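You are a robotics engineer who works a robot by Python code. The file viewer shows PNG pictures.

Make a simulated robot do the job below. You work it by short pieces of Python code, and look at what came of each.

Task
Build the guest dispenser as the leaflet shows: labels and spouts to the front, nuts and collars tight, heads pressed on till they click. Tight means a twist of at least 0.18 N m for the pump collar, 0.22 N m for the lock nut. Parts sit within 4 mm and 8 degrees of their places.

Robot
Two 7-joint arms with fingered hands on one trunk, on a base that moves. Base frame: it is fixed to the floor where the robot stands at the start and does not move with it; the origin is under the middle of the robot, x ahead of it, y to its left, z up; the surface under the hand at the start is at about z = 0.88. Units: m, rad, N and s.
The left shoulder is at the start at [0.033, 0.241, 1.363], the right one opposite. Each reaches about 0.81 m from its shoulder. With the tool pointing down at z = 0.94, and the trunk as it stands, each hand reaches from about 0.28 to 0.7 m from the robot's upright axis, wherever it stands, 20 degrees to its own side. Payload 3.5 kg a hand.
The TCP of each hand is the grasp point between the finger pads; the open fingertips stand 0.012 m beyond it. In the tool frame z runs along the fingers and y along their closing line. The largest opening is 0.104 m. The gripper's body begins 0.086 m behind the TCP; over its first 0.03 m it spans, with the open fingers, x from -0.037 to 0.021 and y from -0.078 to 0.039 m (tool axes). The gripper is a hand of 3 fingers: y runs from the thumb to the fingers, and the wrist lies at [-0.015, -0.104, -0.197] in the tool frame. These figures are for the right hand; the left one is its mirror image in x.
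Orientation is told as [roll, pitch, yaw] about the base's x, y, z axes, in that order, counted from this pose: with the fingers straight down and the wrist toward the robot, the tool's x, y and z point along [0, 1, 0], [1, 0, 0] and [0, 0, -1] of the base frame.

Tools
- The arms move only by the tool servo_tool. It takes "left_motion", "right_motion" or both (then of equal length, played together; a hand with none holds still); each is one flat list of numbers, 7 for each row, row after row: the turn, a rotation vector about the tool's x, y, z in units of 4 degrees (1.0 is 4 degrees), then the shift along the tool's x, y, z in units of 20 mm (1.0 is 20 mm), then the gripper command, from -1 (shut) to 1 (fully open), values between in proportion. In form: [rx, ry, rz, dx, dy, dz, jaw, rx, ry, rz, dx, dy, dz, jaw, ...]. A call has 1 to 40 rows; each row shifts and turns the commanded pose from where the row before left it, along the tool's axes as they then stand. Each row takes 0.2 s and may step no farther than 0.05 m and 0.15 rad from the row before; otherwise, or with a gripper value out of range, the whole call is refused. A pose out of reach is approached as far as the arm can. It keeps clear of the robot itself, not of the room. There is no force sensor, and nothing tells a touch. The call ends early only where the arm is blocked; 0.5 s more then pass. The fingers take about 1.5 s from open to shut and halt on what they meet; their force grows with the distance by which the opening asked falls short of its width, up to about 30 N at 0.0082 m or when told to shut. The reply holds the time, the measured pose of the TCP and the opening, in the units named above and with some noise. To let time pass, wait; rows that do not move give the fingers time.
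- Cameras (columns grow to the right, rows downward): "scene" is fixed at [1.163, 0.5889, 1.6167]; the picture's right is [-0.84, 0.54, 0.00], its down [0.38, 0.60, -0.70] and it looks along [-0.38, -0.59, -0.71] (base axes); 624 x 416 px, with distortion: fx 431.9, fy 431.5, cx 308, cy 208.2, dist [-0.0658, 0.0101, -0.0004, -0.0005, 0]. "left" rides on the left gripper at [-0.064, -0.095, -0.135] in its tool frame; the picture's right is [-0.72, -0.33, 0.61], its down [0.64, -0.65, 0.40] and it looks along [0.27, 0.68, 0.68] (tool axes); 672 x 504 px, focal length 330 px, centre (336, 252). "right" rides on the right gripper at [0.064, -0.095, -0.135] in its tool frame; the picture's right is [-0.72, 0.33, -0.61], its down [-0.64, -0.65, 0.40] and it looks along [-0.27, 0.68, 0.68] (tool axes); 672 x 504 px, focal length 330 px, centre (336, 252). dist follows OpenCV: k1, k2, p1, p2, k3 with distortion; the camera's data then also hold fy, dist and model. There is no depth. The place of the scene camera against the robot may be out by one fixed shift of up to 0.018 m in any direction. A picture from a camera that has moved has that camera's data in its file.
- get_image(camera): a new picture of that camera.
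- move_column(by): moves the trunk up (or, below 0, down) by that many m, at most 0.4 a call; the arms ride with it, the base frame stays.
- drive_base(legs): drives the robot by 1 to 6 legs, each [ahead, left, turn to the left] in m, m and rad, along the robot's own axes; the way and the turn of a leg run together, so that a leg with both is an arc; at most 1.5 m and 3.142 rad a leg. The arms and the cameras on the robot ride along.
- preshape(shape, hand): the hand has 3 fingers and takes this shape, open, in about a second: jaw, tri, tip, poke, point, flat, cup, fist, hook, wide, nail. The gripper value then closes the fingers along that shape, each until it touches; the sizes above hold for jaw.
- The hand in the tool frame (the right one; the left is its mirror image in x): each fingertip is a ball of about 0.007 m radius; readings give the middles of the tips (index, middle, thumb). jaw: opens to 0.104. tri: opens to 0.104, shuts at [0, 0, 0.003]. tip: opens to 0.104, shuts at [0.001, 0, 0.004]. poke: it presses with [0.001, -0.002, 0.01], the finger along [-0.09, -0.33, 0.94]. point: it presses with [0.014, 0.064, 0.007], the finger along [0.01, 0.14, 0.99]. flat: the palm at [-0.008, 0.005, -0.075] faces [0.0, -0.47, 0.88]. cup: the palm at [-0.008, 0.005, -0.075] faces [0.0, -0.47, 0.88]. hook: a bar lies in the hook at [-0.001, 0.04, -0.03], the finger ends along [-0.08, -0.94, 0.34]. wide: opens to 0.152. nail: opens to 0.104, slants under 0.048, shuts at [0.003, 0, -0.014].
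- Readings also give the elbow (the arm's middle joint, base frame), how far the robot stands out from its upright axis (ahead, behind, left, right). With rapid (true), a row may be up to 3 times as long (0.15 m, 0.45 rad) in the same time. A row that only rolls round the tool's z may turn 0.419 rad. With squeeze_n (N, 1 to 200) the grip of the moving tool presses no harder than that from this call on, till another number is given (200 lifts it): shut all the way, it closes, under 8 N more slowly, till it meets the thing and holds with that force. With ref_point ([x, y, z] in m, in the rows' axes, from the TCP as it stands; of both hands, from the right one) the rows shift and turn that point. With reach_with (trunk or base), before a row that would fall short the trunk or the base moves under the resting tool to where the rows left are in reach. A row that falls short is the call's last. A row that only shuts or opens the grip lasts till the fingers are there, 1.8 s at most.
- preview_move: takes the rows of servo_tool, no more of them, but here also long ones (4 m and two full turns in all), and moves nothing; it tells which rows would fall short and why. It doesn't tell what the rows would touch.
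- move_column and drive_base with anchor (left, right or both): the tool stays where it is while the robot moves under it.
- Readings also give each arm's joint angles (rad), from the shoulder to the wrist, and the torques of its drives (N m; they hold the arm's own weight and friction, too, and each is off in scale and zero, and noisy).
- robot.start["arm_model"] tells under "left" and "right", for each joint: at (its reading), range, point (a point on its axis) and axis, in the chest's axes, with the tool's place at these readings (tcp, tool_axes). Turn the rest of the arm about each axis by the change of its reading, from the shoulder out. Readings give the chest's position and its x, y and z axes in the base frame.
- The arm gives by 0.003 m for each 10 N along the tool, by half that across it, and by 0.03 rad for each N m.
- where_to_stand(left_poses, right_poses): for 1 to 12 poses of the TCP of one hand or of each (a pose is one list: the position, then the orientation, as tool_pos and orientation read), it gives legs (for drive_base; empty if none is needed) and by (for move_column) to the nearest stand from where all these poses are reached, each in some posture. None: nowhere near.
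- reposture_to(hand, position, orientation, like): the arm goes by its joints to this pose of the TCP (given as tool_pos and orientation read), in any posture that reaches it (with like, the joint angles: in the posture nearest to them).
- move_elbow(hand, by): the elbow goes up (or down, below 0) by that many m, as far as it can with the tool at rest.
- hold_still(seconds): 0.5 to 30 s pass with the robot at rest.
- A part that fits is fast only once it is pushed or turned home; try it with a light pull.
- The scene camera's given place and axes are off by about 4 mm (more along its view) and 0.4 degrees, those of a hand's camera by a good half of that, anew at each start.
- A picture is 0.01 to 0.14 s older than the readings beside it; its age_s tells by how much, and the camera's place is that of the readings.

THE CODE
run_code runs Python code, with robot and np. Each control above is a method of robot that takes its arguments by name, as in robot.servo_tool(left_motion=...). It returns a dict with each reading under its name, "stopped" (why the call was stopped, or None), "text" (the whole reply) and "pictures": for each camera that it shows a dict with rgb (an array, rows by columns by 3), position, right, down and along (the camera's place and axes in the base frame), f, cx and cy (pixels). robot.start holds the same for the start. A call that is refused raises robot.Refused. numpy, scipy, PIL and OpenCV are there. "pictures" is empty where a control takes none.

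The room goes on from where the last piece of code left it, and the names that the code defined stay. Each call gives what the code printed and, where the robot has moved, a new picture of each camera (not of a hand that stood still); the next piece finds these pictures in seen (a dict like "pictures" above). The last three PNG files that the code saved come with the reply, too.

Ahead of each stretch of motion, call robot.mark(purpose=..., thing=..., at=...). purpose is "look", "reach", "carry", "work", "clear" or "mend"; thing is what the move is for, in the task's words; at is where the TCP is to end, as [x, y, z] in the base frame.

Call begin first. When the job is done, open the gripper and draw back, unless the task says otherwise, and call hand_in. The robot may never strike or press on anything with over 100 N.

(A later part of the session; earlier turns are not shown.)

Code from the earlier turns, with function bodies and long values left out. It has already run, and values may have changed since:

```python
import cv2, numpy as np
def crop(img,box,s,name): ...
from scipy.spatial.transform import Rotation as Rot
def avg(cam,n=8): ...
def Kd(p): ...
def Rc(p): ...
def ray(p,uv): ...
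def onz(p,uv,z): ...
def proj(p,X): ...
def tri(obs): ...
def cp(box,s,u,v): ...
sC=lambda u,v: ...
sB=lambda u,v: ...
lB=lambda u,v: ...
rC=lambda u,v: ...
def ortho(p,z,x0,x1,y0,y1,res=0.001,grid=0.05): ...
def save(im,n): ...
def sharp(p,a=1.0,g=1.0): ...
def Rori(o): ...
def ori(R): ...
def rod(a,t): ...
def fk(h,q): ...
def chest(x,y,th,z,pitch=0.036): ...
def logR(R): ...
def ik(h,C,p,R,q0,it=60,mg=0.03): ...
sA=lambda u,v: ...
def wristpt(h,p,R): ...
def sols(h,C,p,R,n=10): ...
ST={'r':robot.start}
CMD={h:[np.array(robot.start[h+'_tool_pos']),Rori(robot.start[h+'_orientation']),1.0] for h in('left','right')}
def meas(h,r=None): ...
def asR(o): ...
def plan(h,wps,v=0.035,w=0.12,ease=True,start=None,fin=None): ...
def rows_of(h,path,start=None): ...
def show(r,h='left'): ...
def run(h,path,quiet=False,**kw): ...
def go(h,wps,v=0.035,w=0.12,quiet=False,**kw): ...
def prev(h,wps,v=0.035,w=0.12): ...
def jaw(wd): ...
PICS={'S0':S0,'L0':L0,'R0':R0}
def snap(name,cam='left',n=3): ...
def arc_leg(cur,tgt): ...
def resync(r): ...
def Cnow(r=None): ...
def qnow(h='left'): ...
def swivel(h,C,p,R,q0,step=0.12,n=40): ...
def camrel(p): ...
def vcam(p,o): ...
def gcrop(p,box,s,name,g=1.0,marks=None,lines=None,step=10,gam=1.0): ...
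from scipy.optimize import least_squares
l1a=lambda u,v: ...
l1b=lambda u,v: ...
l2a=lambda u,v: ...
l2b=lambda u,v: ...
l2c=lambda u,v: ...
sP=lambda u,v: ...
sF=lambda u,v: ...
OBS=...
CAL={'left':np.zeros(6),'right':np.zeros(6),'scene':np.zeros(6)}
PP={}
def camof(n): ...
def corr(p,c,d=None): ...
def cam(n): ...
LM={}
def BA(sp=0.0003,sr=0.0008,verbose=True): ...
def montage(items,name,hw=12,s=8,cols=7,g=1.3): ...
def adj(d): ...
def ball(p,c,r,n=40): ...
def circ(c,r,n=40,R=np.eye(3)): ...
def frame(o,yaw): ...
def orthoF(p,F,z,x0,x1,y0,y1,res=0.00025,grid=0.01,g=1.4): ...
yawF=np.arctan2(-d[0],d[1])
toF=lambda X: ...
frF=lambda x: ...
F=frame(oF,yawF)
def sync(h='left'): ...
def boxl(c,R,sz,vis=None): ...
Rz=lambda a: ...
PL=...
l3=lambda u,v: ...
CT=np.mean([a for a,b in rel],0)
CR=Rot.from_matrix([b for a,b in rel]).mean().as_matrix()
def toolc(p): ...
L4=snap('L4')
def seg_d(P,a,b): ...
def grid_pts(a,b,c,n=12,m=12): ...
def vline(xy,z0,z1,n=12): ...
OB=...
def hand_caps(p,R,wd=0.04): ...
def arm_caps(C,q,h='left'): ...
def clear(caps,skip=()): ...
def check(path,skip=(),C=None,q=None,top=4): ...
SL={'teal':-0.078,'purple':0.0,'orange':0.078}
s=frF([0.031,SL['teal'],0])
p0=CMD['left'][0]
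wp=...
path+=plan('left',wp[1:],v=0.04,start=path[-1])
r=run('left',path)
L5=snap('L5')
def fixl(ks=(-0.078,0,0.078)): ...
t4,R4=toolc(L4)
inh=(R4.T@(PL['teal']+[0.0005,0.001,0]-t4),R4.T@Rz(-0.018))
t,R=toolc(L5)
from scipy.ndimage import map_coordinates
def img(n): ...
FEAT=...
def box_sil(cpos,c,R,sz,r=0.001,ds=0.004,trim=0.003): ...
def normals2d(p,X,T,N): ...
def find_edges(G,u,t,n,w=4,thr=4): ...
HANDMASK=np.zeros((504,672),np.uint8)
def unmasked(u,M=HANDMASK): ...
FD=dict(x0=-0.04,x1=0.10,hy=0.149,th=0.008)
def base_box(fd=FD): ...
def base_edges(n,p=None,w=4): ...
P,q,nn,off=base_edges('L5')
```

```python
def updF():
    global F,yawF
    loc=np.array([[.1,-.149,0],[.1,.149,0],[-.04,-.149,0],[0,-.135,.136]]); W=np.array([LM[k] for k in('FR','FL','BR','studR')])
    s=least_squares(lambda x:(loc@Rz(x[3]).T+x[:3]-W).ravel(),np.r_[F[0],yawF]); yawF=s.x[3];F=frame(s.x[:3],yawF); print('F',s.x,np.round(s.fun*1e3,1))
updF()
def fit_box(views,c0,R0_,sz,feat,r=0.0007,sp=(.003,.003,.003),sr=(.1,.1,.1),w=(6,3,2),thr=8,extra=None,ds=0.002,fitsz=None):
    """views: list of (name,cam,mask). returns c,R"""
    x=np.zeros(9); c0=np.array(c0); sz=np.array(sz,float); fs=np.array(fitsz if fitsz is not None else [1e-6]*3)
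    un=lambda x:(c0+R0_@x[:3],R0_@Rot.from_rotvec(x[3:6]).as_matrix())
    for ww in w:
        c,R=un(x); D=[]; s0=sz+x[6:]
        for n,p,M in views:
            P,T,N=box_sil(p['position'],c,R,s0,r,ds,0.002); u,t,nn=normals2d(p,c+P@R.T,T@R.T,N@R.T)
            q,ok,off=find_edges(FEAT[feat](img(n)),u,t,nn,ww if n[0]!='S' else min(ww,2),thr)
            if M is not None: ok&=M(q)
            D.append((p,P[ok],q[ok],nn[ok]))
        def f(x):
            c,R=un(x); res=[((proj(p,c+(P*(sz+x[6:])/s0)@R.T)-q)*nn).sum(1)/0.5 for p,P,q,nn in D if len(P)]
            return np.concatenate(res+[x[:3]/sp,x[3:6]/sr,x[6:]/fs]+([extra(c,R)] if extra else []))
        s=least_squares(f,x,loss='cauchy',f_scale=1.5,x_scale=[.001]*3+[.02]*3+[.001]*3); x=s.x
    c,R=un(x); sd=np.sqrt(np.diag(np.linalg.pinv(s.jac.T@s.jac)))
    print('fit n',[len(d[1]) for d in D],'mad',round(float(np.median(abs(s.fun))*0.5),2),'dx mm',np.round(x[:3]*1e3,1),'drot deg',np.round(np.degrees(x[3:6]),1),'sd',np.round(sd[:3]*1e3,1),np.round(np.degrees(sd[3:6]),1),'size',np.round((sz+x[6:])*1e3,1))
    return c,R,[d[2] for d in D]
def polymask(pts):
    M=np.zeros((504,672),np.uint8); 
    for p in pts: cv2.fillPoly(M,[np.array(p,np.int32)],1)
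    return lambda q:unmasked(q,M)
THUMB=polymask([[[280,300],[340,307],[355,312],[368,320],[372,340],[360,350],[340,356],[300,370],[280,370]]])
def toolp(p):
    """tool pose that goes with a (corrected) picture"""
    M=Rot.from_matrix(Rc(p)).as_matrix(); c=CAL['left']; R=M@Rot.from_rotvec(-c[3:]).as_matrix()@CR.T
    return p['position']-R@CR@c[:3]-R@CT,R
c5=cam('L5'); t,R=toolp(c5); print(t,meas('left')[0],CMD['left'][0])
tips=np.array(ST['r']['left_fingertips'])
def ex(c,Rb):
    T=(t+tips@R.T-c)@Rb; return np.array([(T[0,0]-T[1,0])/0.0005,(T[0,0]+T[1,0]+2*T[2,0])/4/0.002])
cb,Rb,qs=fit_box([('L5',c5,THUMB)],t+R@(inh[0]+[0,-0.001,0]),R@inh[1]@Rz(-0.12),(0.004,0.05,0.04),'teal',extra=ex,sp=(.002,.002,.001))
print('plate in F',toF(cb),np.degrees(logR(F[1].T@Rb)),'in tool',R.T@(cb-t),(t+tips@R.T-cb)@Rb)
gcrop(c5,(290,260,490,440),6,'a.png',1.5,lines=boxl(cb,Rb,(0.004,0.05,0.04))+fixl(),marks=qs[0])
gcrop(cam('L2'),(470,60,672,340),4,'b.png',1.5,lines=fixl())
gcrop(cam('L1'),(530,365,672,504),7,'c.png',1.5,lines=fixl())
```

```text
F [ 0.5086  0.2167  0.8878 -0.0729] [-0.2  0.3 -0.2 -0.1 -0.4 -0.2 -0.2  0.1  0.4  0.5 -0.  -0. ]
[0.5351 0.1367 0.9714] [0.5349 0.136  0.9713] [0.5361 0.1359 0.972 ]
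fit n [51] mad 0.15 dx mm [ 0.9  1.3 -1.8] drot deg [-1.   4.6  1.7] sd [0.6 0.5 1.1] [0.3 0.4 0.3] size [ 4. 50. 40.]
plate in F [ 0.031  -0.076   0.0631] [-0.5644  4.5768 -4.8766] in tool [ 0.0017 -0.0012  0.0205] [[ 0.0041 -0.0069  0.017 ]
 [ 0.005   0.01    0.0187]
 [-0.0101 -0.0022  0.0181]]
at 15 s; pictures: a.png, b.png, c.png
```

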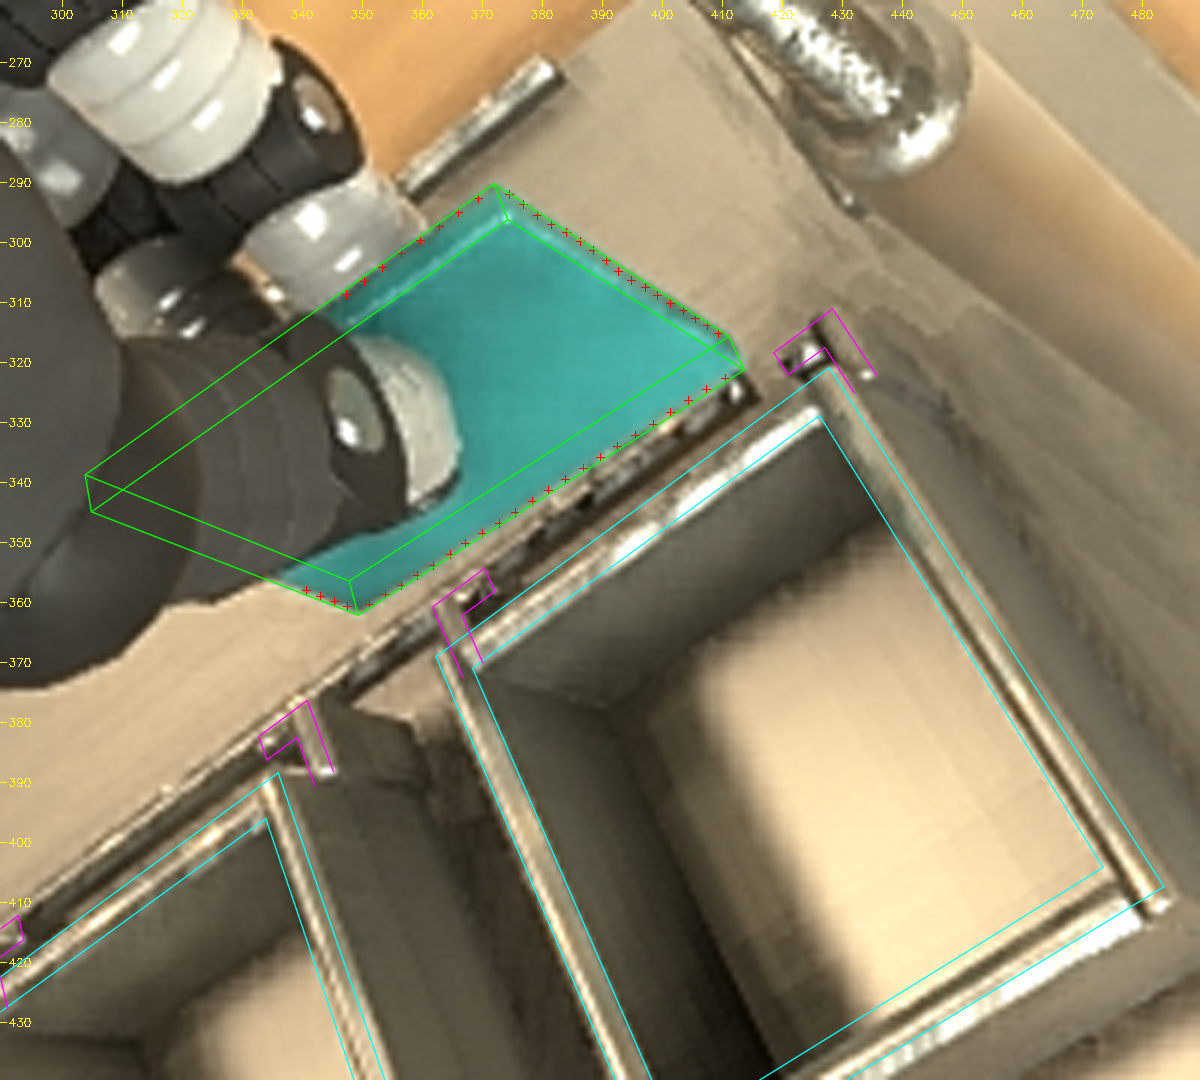

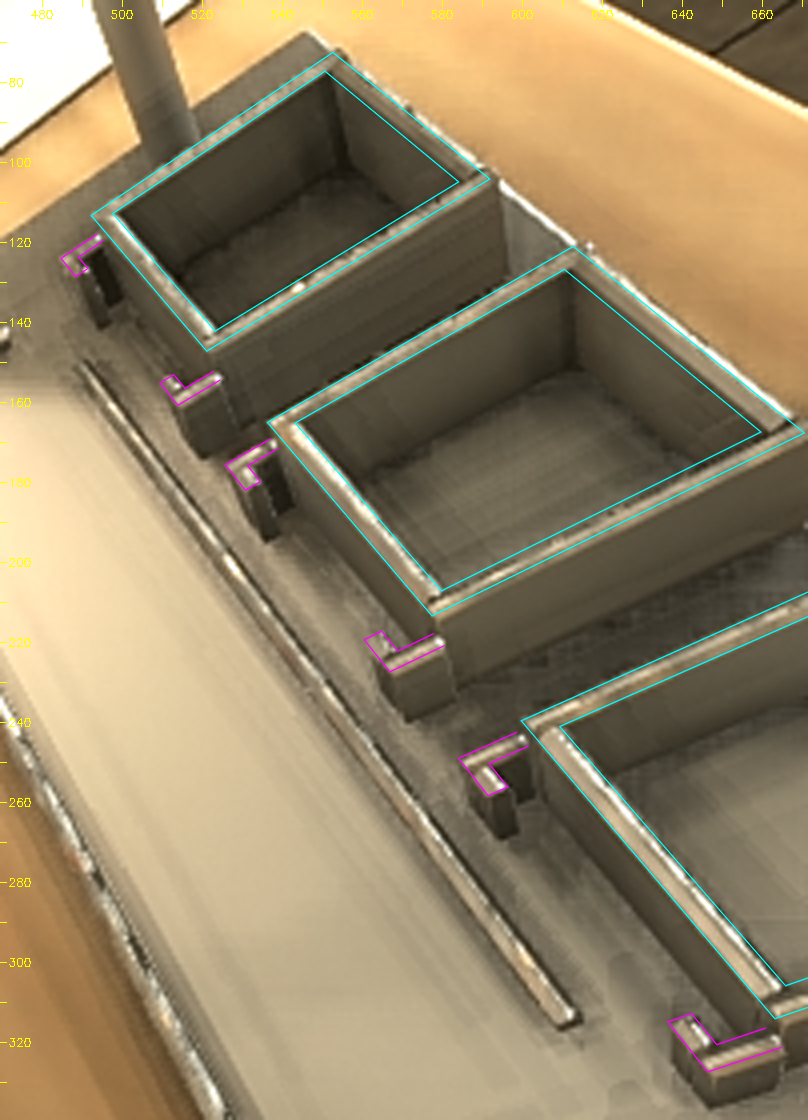

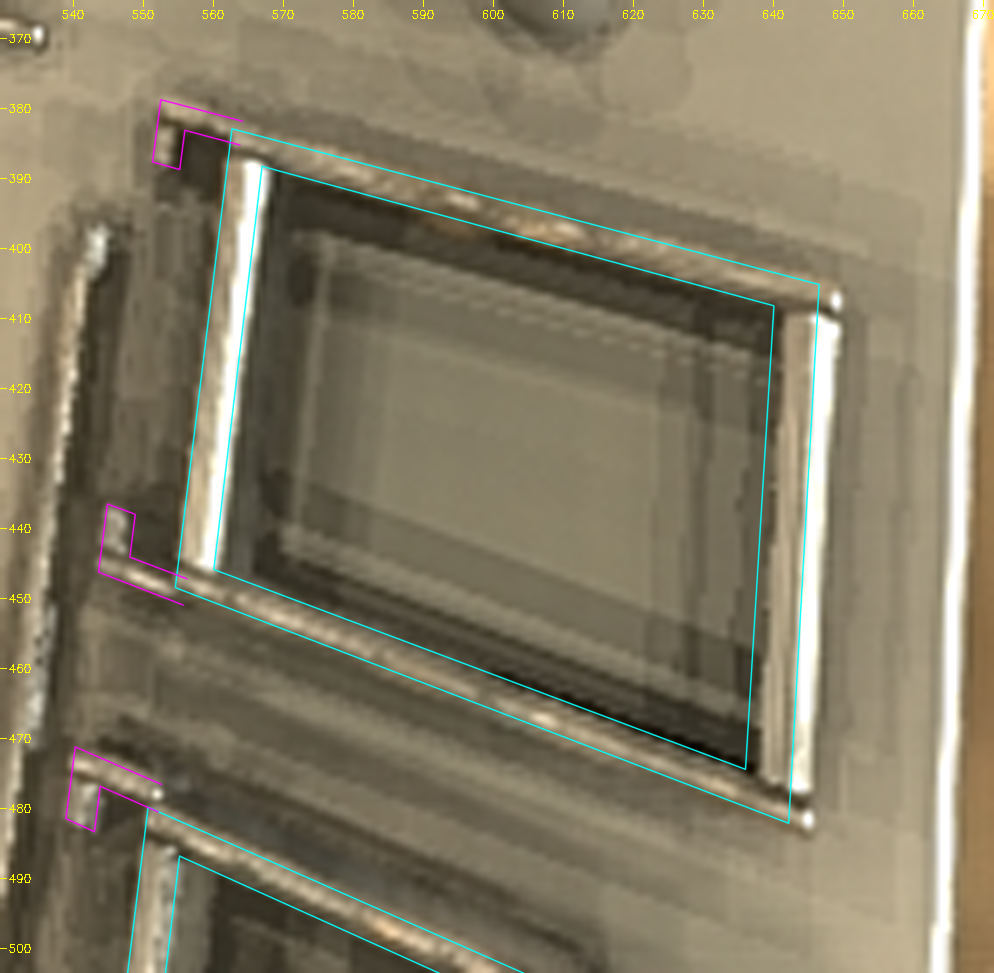

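```python
HM=lambda q:unmasked(q)
def noholder(p,c,zmin=0.899):
    def m(q):
        v=ray(p,q); t=(c[0]-p['position'][0])/v[:,0]; return (p['position'][2]+t*v[:,2])>zmin
    return m
res={}
for k,vs in(('purple',['L0','L2','L3','L4','S0']),('orange',['L0','L2','L3','L4','S0']),('teal',['L2','L3','S0'])):
    views=[(n,cam(n),(lambda q,n=n:noholder(cam(n),PL[k])(q)&(HM(q) if n in('L3','L4','L0') else True))) for n in vs]
    c,Rb,qs=fit_box(views,PL[k],Rz(-0.018),(0.004,0.05,0.04),k,fitsz=(.001,.002,1e-6),w=(3,2,2),sr=(.02,.03,.03)); res[k]=(c,Rb)
    print(k,c,np.degrees(logR(Rb)))
c4=cam('L4');t4,R4=toolp(c4);print('L4 tool',t4, 'plate in tool',R4.T@(res['teal'][0]-t4))
gcrop(cam('L3'),(265,150,385,275),8,'a.png',1.3,lines=boxl(*res['purple'],(0.004,0.05,0.04))+boxl(*res['orange'],(0.004,0.05,0.04)))
gcrop(cam('L2'),(245,395,385,504),8,'b.png',1.3,lines=boxl(*res['teal'],(0.004,0.05,0.04))+boxl(*res['orange'],(0.004,0.05,0.04)))
```

```text
fit n [48, 26, 47, 35, 47] mad 0.07 dx mm [ 0.2  0.8 -0.5] drot deg [0.3 0.8 0.3] sd [0.2 0.1 0.2] [0.3 0.8 0.5] size [ 3.8 49.  40. ]
purple [0.9486 0.309  0.9085] [ 0.3054  0.7679 -0.703 ]
fit n [51, 44, 25, 24, 51] mad 0.1 dx mm [0.2 1.2 0.4] drot deg [0.2 0.6 0.6] sd [0.2 0.1 0.3] [0.3 0.7 0.4] size [ 2.8 50.1 40. ]
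orange [0.8585 0.3109 0.9094] [ 0.201   0.5508 -0.411 ]
fit n [50, 23, 48] mad 0.19 dx mm [ 0.6  1.1 -0.9] drot deg [-0.1 -0.9  0.2] sd [0.2 0.1 0.4] [0.3 0.6 0.3] size [ 4.3 49.2 40. ]
teal [0.7691 0.3126 0.9081] [-0.1514 -0.87   -0.8727]
L4 tool [0.7695 0.3115 0.9276] plate in tool [ 0.001  -0.0005  0.0195]
at 15 s; pictures: a.png, b.png
```

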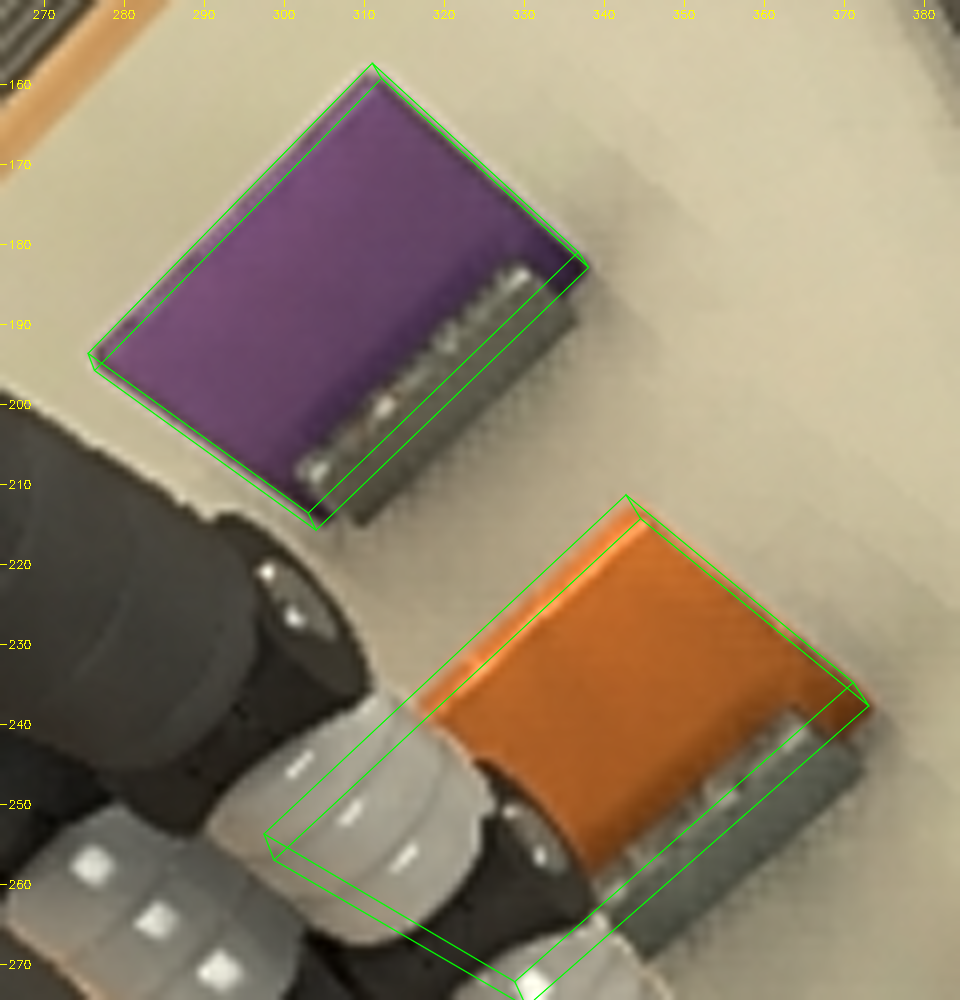

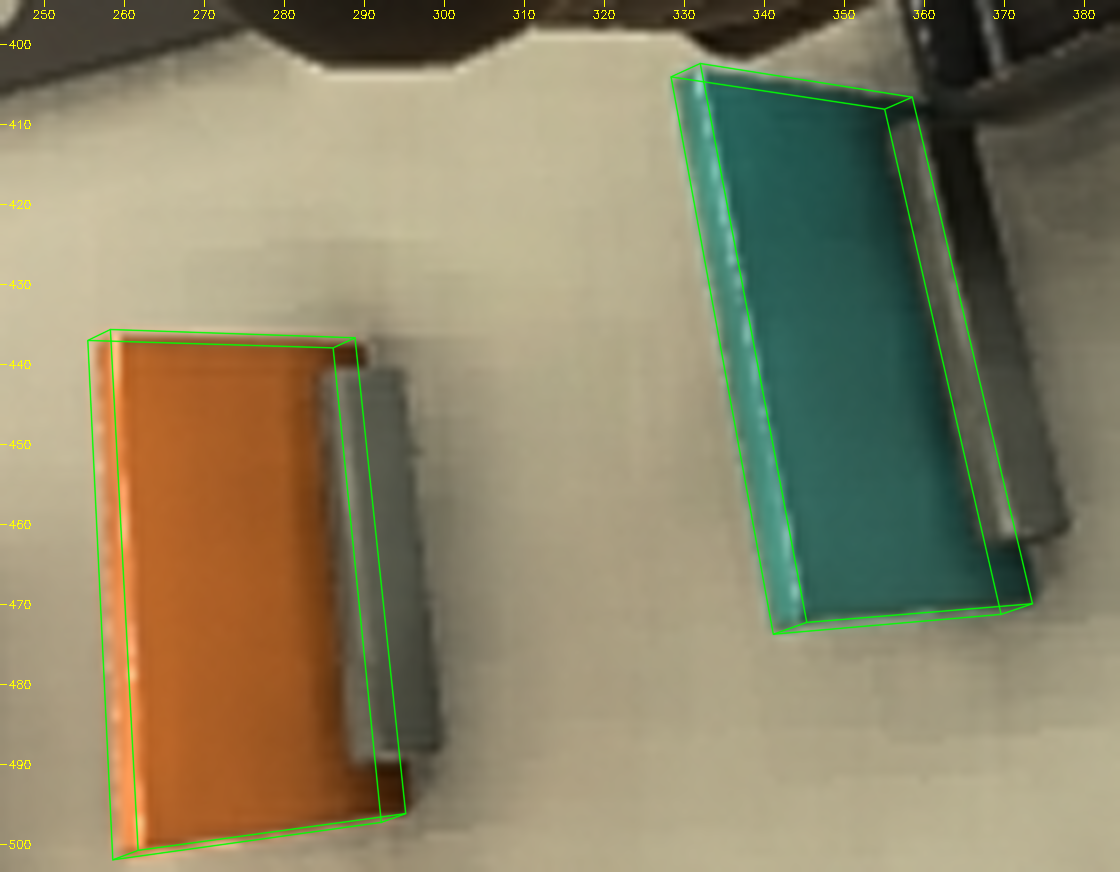

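```python
F=frame(frF([-0.0009,0,0]),yawF); print(F[0])
def fixl(ks=(-0.078,0,0.078)):
    L=[]
    for y in ks:
        for hx,hy in((.024,.024),(.028,.027)): L.append((frF(np.array([[-hx,y-hy,.03],[hx,y-hy,.03],[hx,y+hy,.03],[-hx,y+hy,.03],[-hx,y-hy,.03]])),(0,255,255)))
        for sg in(-1,1): L.append((frF(np.array([[.028,y+sg*.026,.022],[.0337,y+sg*.026,.022],[.0337,y+sg*.021,.022],[.0367,y+sg*.021,.022],[.0367,y+sg*.029,.022],[.028,y+sg*.029,.022]])),(255,0,255)))
    return L
PSZ=(0.004,0.0493,0.0395)
def tool_est(n):
    a=toolp(cam(n)); b=PICS[n]['tool']; return (a[0]+b[0])/2,Rot.from_matrix([a[1],b[1]]).mean().as_matrix()
def fit_plate(n,k,pin,Rin,sp=(.001,.0008,.0008)):
    c_=cam(n); t,R=toolp(c_)
    cb,Rb,qs=fit_box([(n,c_,THUMB)],t+R@pin,R@Rin,PSZ,k,sp=sp,fitsz=(.0003,.0004,.0006))
    print(' plate in F',toF(cb),np.round(np.degrees(logR(F[1].T@Rb)),1),'bottom',toF(cb-0.02*Rb[:,2]),'in tool',R.T@(cb-t))
    return R.T@(cb-t),R.T@Rb,cb,Rb
pin,Rin,cb,Rb=fit_plate('L5','teal',np.array([0.001,-0.0015,0.0195]),toolp(c5)[1].T@Rb)
def relmove(n,cb,Rb,ct,Rt):
    """command pose that takes an object seen at (cb,Rb) to (ct,Rt)"""
    D=Rt@Rb.T; p,R,_=CMD['left']; return ct+D@(p-cb),D@R
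p1,R1_=relmove('L5',cb,Rb,frF([0.0325,-0.078,0.056]),F[1]); p2,R2_=relmove('L5',cb,Rb,frF([0.0322,-0.078,0.0455]),F[1])
path=plan('left',[(p1,R1_)],v=0.006,w=0.06,ease=False); path+=plan('left',[(p2,R2_)],v=0.005,start=path[-1],ease=False)
check(path); print(len(path),ori(R2_))
r=run('left',path)
L6=snap('L6'); print(camrel(L6)[0],r['left_fingertips'])
pin,Rin,cb,Rb=fit_plate('L6','teal',pin,Rin,sp=(.0006,.0006,.0006))
gcrop(cam('L6'),(300,270,460,400),8,'a.png',1.5,lines=boxl(cb,Rb,PSZ)+fixl())
gcrop(cam('L6'),(300,270,460,400),8,'b.png',1.5)
```

```text
[0.5077 0.2168 0.8878]
fit n [51] mad 0.04 dx mm [-0.2  0.1 -0.2] drot deg [ 0.   5.6 -7.8] sd [0.4 0.3 0.7] [0.5 0.8 0.4] size [ 4.  49.2 39.5]
 plate in F [ 0.0313 -0.0766  0.064 ] [-0.2  4.8 -4.5] bottom [ 0.0297 -0.0766  0.0441] in tool [ 0.0011 -0.0017  0.0197]
  clearance [((0.028, 2), ('th', 'postR')), ((0.034, 5), ('body', 'postR')), ((0.036, 5), ('palm', 'postR')), ((0.051, 1), ('cam', 'leaflet'))] q end [-0.01  0.11 -0.59  2.07 -0.67 -1.78  1.21]
5 [-0.0001 -0.0831  0.0058]
t 16.9 stop: None | left [0.5344 0.1354 0.9516] [ 0.004 -0.079  0.01 ] w 0.0017 | err mm [-0.9  0.7 -2.1] mrad [4. 4. 5.]
   q [-0.016, 0.103, -0.581, 2.063, -0.674, -1.777, 1.208] tau [4.14, -2.39, 0.59, 4.21, -0.63, 0.32, 0.12] el [0.3751, 0.4111, 1.0626] chest [0.1689, 0.2594, 1.3643]
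[-0.0637 -0.0932 -0.1368] [[-0.0054, 0.0036, 0.0038], [0.0114, 0.0061, 0.0025], [0.0006, -0.01, 0.0017]]
fit n [51] mad 0.21 dx mm [-0.1 -0.1 -0.3] drot deg [-0.3  1.5 -0.9] sd [0.3 0.3 0.5] [0.5 0.8 0.5] size [ 3.9 49.1 39.5]
 plate in F [ 0.0332 -0.0777  0.0459] [-0.5  1.6 -0.8] bottom [ 0.0326 -0.0779  0.0259] in tool [ 0.001  -0.0019  0.0199]
at 17 s; pictures: scene, left, a.png, b.png
```

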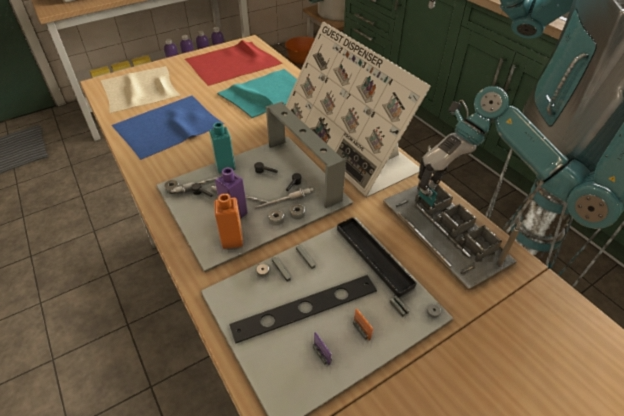

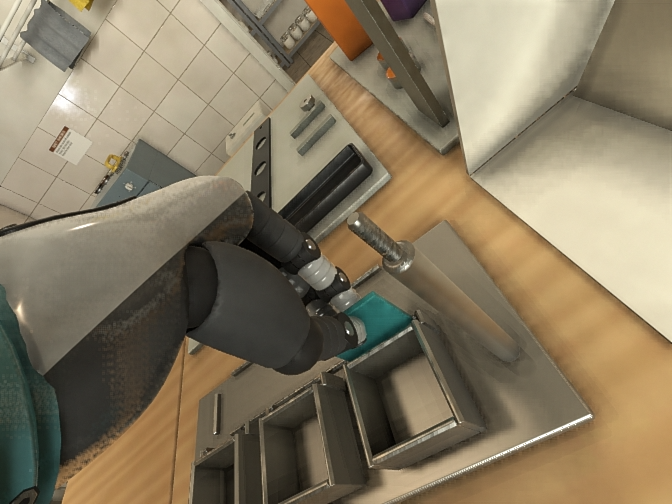

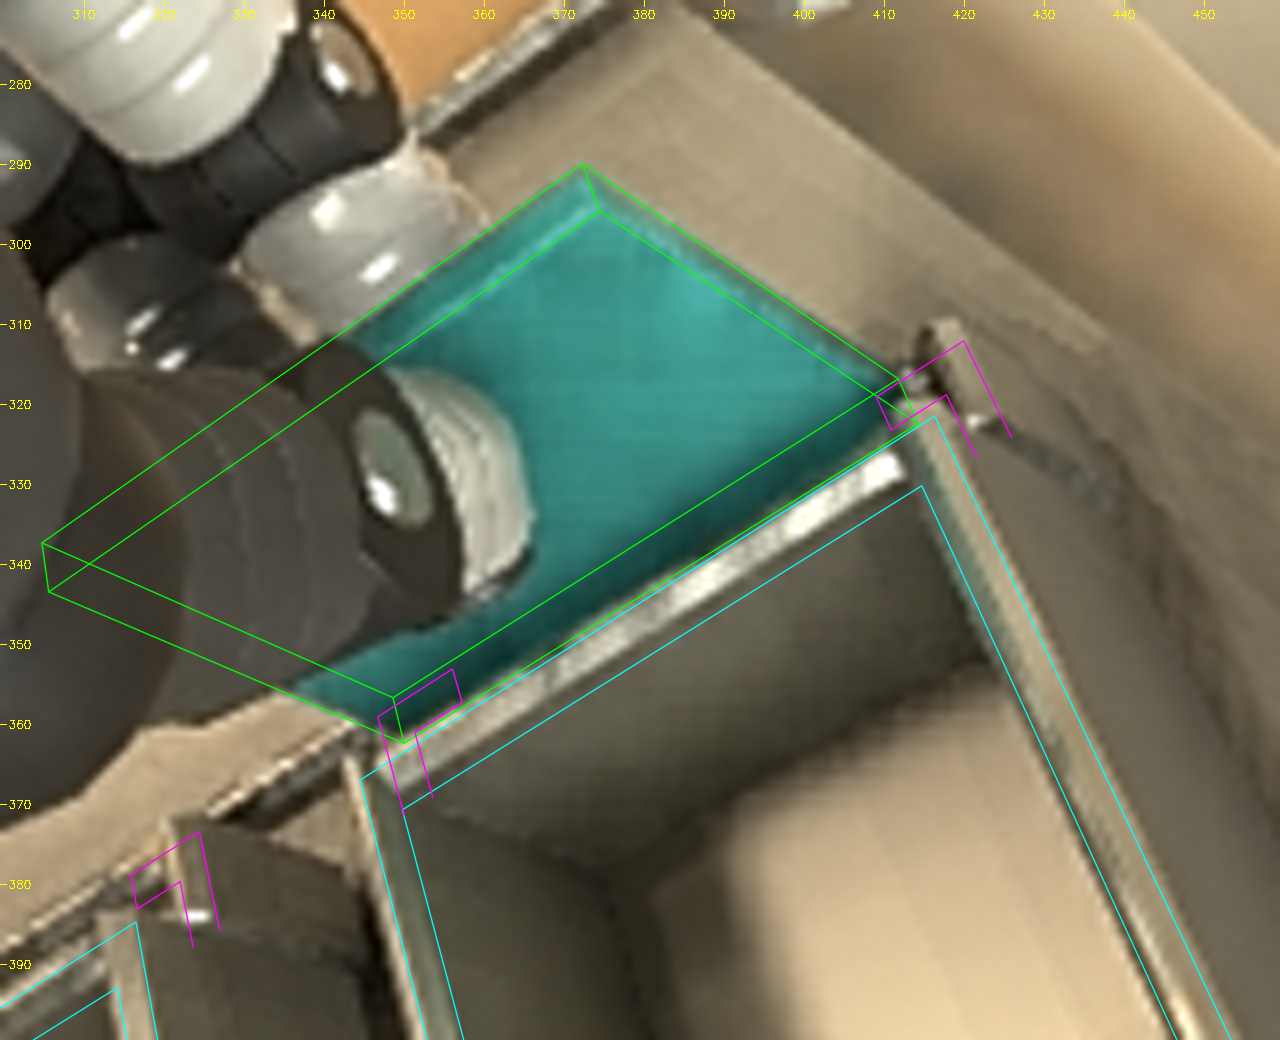

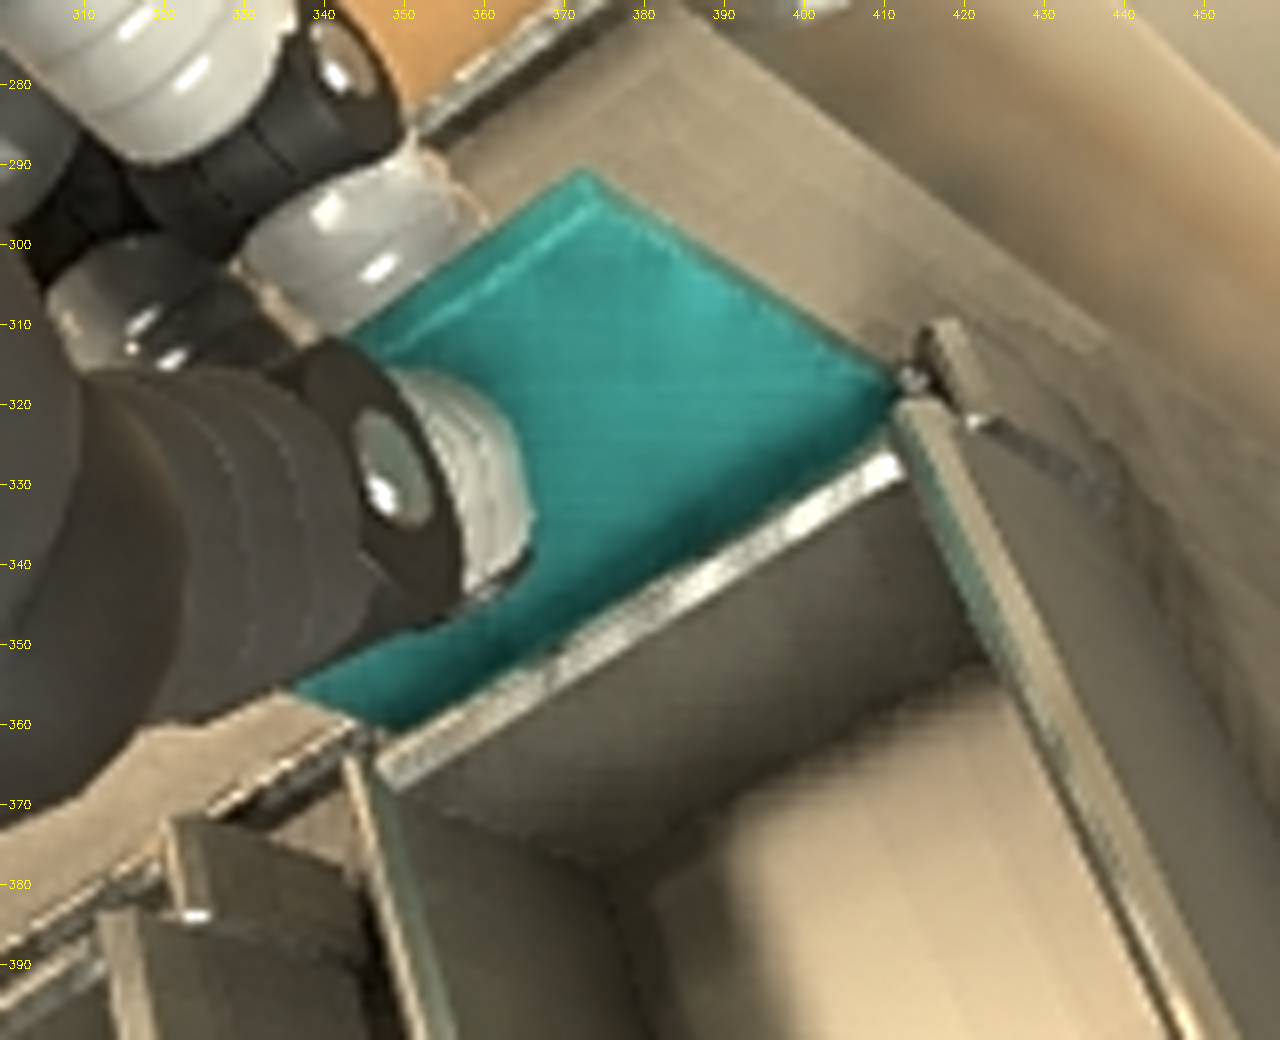

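```python
def fuse(p):
    if 'raw' not in p: p['raw']={k:p[k].copy() for k in('position','right','down','along')}
    a=toolc(p['raw']); b=p['tool']; t=(a[0]+b[0])/2; R=Rot.from_matrix([a[1],b[1]]).mean().as_matrix()
    p['position']=t+R@CT; p['right'],p['down'],p['along']=(R@CR).T; return p
def snap(name,cam='left',n=3):
    p=avg(cam,n)
    if cam!='scene': p['tool']=meas(cam); p['cam']=cam; p['cmd']=[x.copy() for x in CMD[cam][:2]]; p['tips']=np.array(ST['r'][cam+'_fingertips'])
    if cam=='left': fuse(p)
    PICS[name]=p; return p
for n in PICS:
    if n[0]=='L': fuse(PICS[n])
p,R,_=CMD['left']; dx=F[1]@np.array([-0.0016,0,0])
path=plan('left',[(p+dx,None)],ease=False); path+=plan('left',[(p+dx+[0,0,-0.009],None)],v=0.003,start=path[-1],ease=False)
r=run('left',path)
L7=snap('L7'); print(r['left_fingertips'],toolp(cam('L7'))[0]-CMD['left'][0])
t,R=toolp(cam('L7'))
a=gcrop(cam('L7'),(300,270,460,400),8,'a.png',1.5,lines=boxl(t+R@pin,R@Rin,PSZ)+fixl()); print(toF(t+R@pin))
```

```text
t 18.0 stop: None | left [0.5322 0.1346 0.9424] [ 0.004 -0.079  0.01 ] w 0.0017 | err mm [-1.6 -0.2 -2.3] mrad [4. 4. 5.]
   q [-0.024, 0.101, -0.585, 2.033, -0.677, -1.751, 1.23] tau [4.08, -2.29, 0.26, 4.43, -0.49, 0.56, 0.15] el [0.3716, 0.4148, 1.0602] chest [0.1689, 0.2594, 1.3643]
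[[-0.0054, 0.0036, 0.0038], [0.0114, 0.0061, 0.0025], [0.0006, -0.01, 0.0017]] [-0.0015 -0.0005 -0.0016]
[ 0.0301 -0.0794  0.0353]
at 18 s; pictures: scene, left, a.png
```

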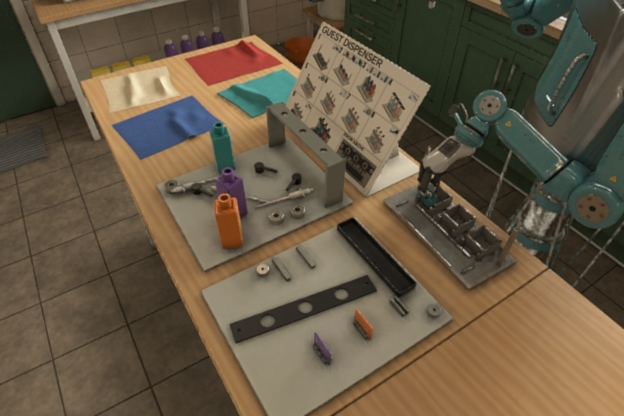

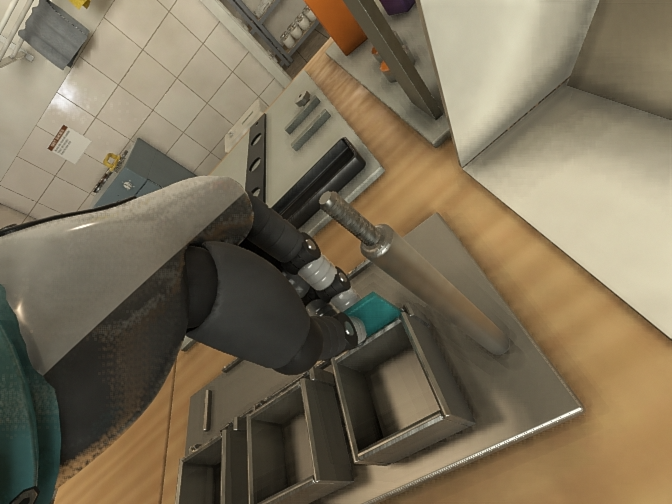

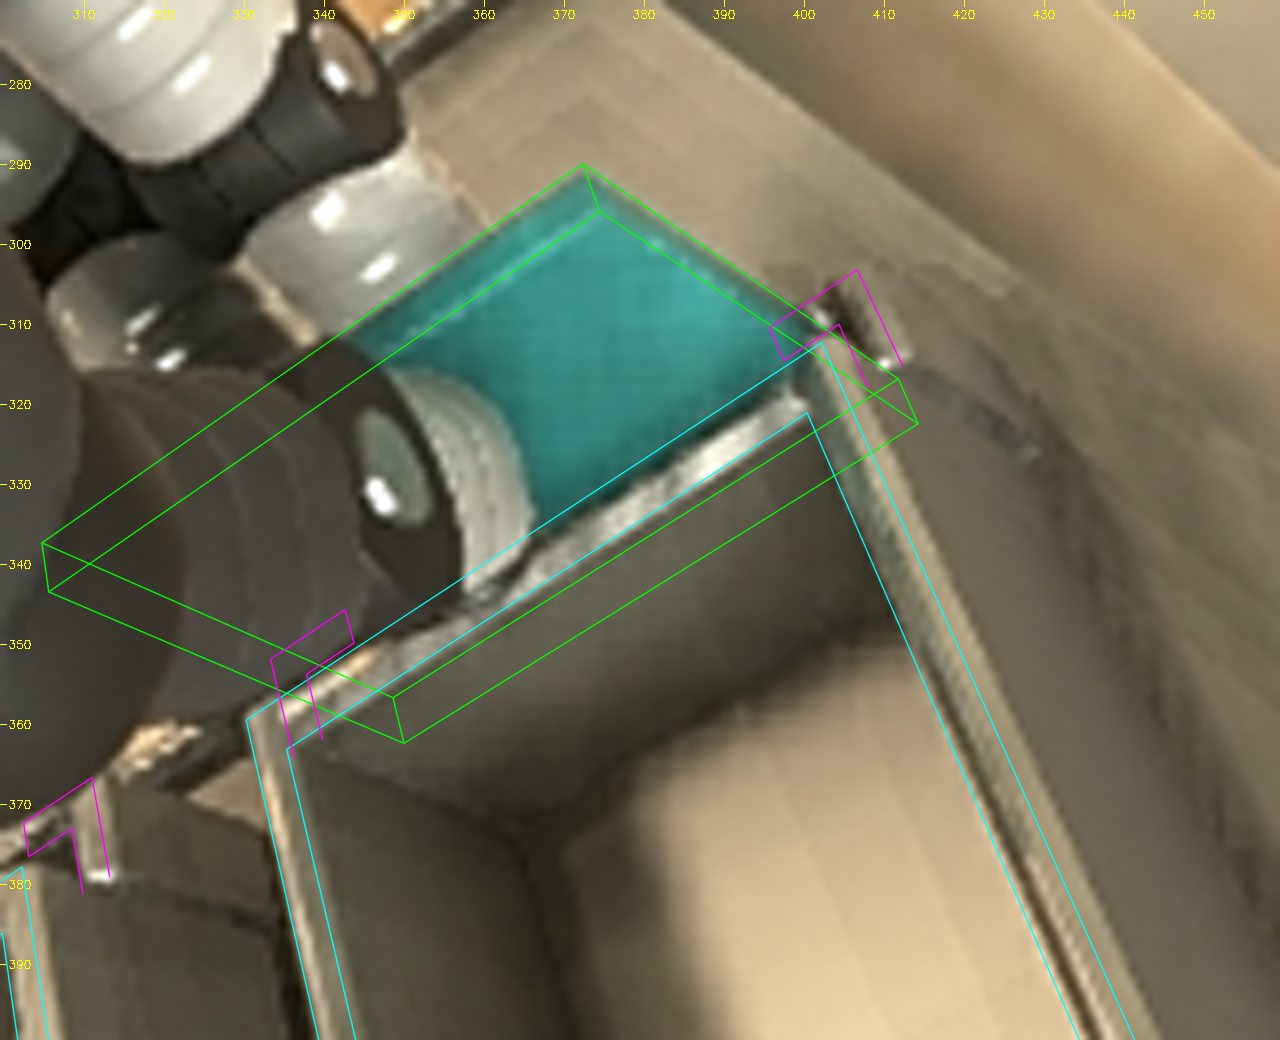

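```python
p,R,_=CMD['left']
path=plan('left',[(p+[0.0002,0.0004,-0.0145],None)],v=0.004)
r=run('left',path); print(r['left_fingertips'])
L8=snap('L8'); t,R=toolp(cam('L8')); print(toF(t+R@pin))
gcrop(cam('L8'),(300,270,460,400),8,'a.png',1.5,lines=boxl(t+R@pin,R@Rin,PSZ)+fixl())
```

```text
t 19.4 stop: None | left [0.5331 0.1353 0.9285] [ 0.004 -0.079  0.01 ] w 0.0017 | err mm [-0.9  0.1 -1.7] mrad [4. 4. 5.]
   q [-0.038, 0.105, -0.581, 1.995, -0.675, -1.707, 1.26] tau [3.04, -1.69, 0.14, 3.67, -0.18, 0.42, 0.1] el [0.3745, 0.4174, 1.0615] chest [0.1688, 0.2595, 1.3643]
[[-0.0054, 0.0036, 0.0038], [0.0106, 0.007, 0.0033], [0.0006, -0.01, 0.0017]]
[ 0.0311 -0.0786  0.0209]
at 19 s; pictures: scene, left, a.png
```

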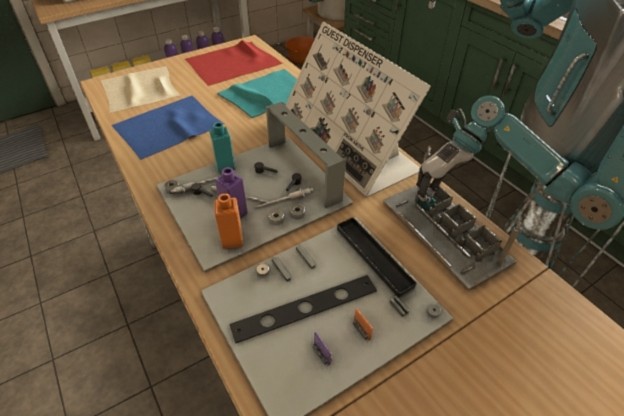

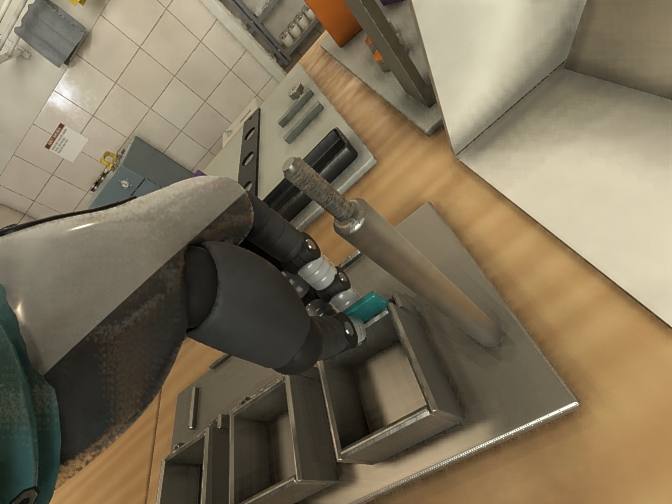

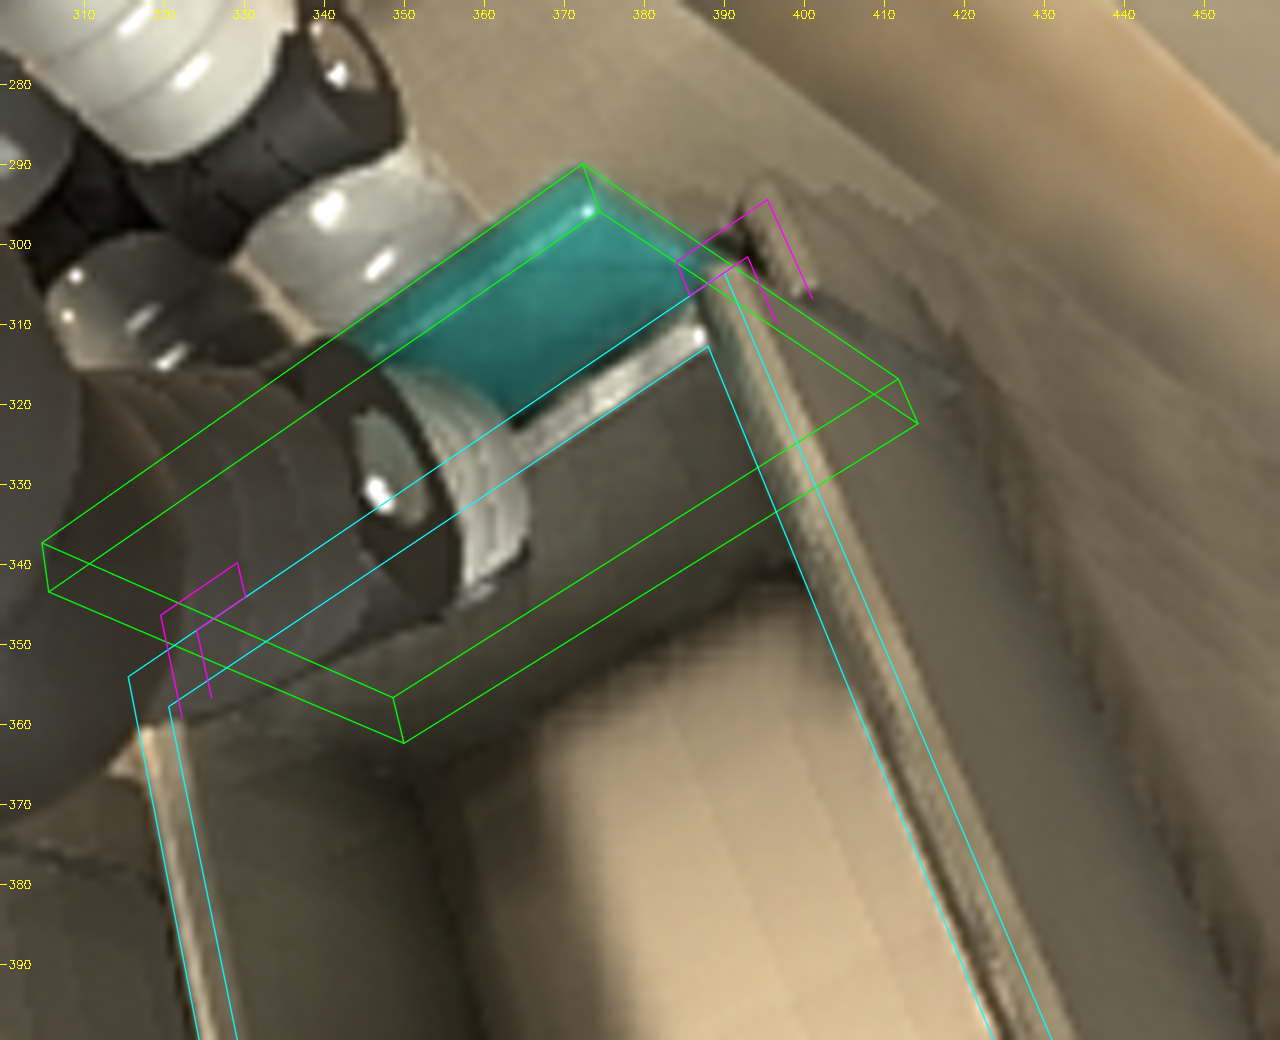

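```python
p,R,_=CMD['left']
robot.mark(purpose='work',thing='teal label plate',at=list(p-[0,0,0.002]))
r=run('left',[(p+[0,0,-0.002],R,-1),(p+[0,0,-0.002],R,-1),(p+[0,0,-0.001],R,-1),(p+[0,0,-0.001],R,jaw(0.022))])
robot.mark(purpose='clear',thing='teal label plate',at=list(p+[0.01,0,0.045]))
r=go('left',[(p+[0.0,0.002,0.03],None,jaw(0.03)),(p+[0.012,0.008,0.06],[0,0,-0.02],jaw(0.03))],v=0.025)
L9=snap('L9'); S9=snap('S9','scene',4)
gcrop(cam('L9'),(330,320,500,470),7,'a.png',1.5,lines=boxl(frF([.0308,-.078,.02]),F[1],(.004,.05,.04))+fixl())
gcrop(cam('S9'),(395,160,475,240),12,'b.png',1.5,lines=boxl(frF([.0308,-.078,.02]),F[1],(.004,.05,.04)))
```

```text
t 21.3 stop: None | left [0.5316 0.1356 0.9269] [ 0.004 -0.079  0.01 ] w 0.0226 | err mm [-2.4  0.4 -2.3] mrad [4. 4. 5.]
   q [-0.042, 0.105, -0.581, 1.993, -0.675, -1.703, 1.264] tau [4.75, -2.08, 0.43, 4.47, -0.59, 0.37, 0.1] el [0.3715, 0.4198, 1.0608] chest [0.1688, 0.2594, 1.3643]
t 22.5 stop: None | left [0.545  0.1427 0.9884] [ 0.002  0.005 -0.026] w 0.0307 | err mm [-1.  -0.5 -1.8] mrad [ 2.  5. -6.]
   q [0.031, 0.113, -0.49, 2.194, -0.546, -1.892, 1.052] tau [5.54, -1.53, 0.74, 3.91, -0.42, 0.38, 0.04] el [0.3895, 0.4068, 1.0618] chest [0.1689, 0.2594, 1.3641]
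at 23 s; pictures: scene, left, a.png, b.png
```

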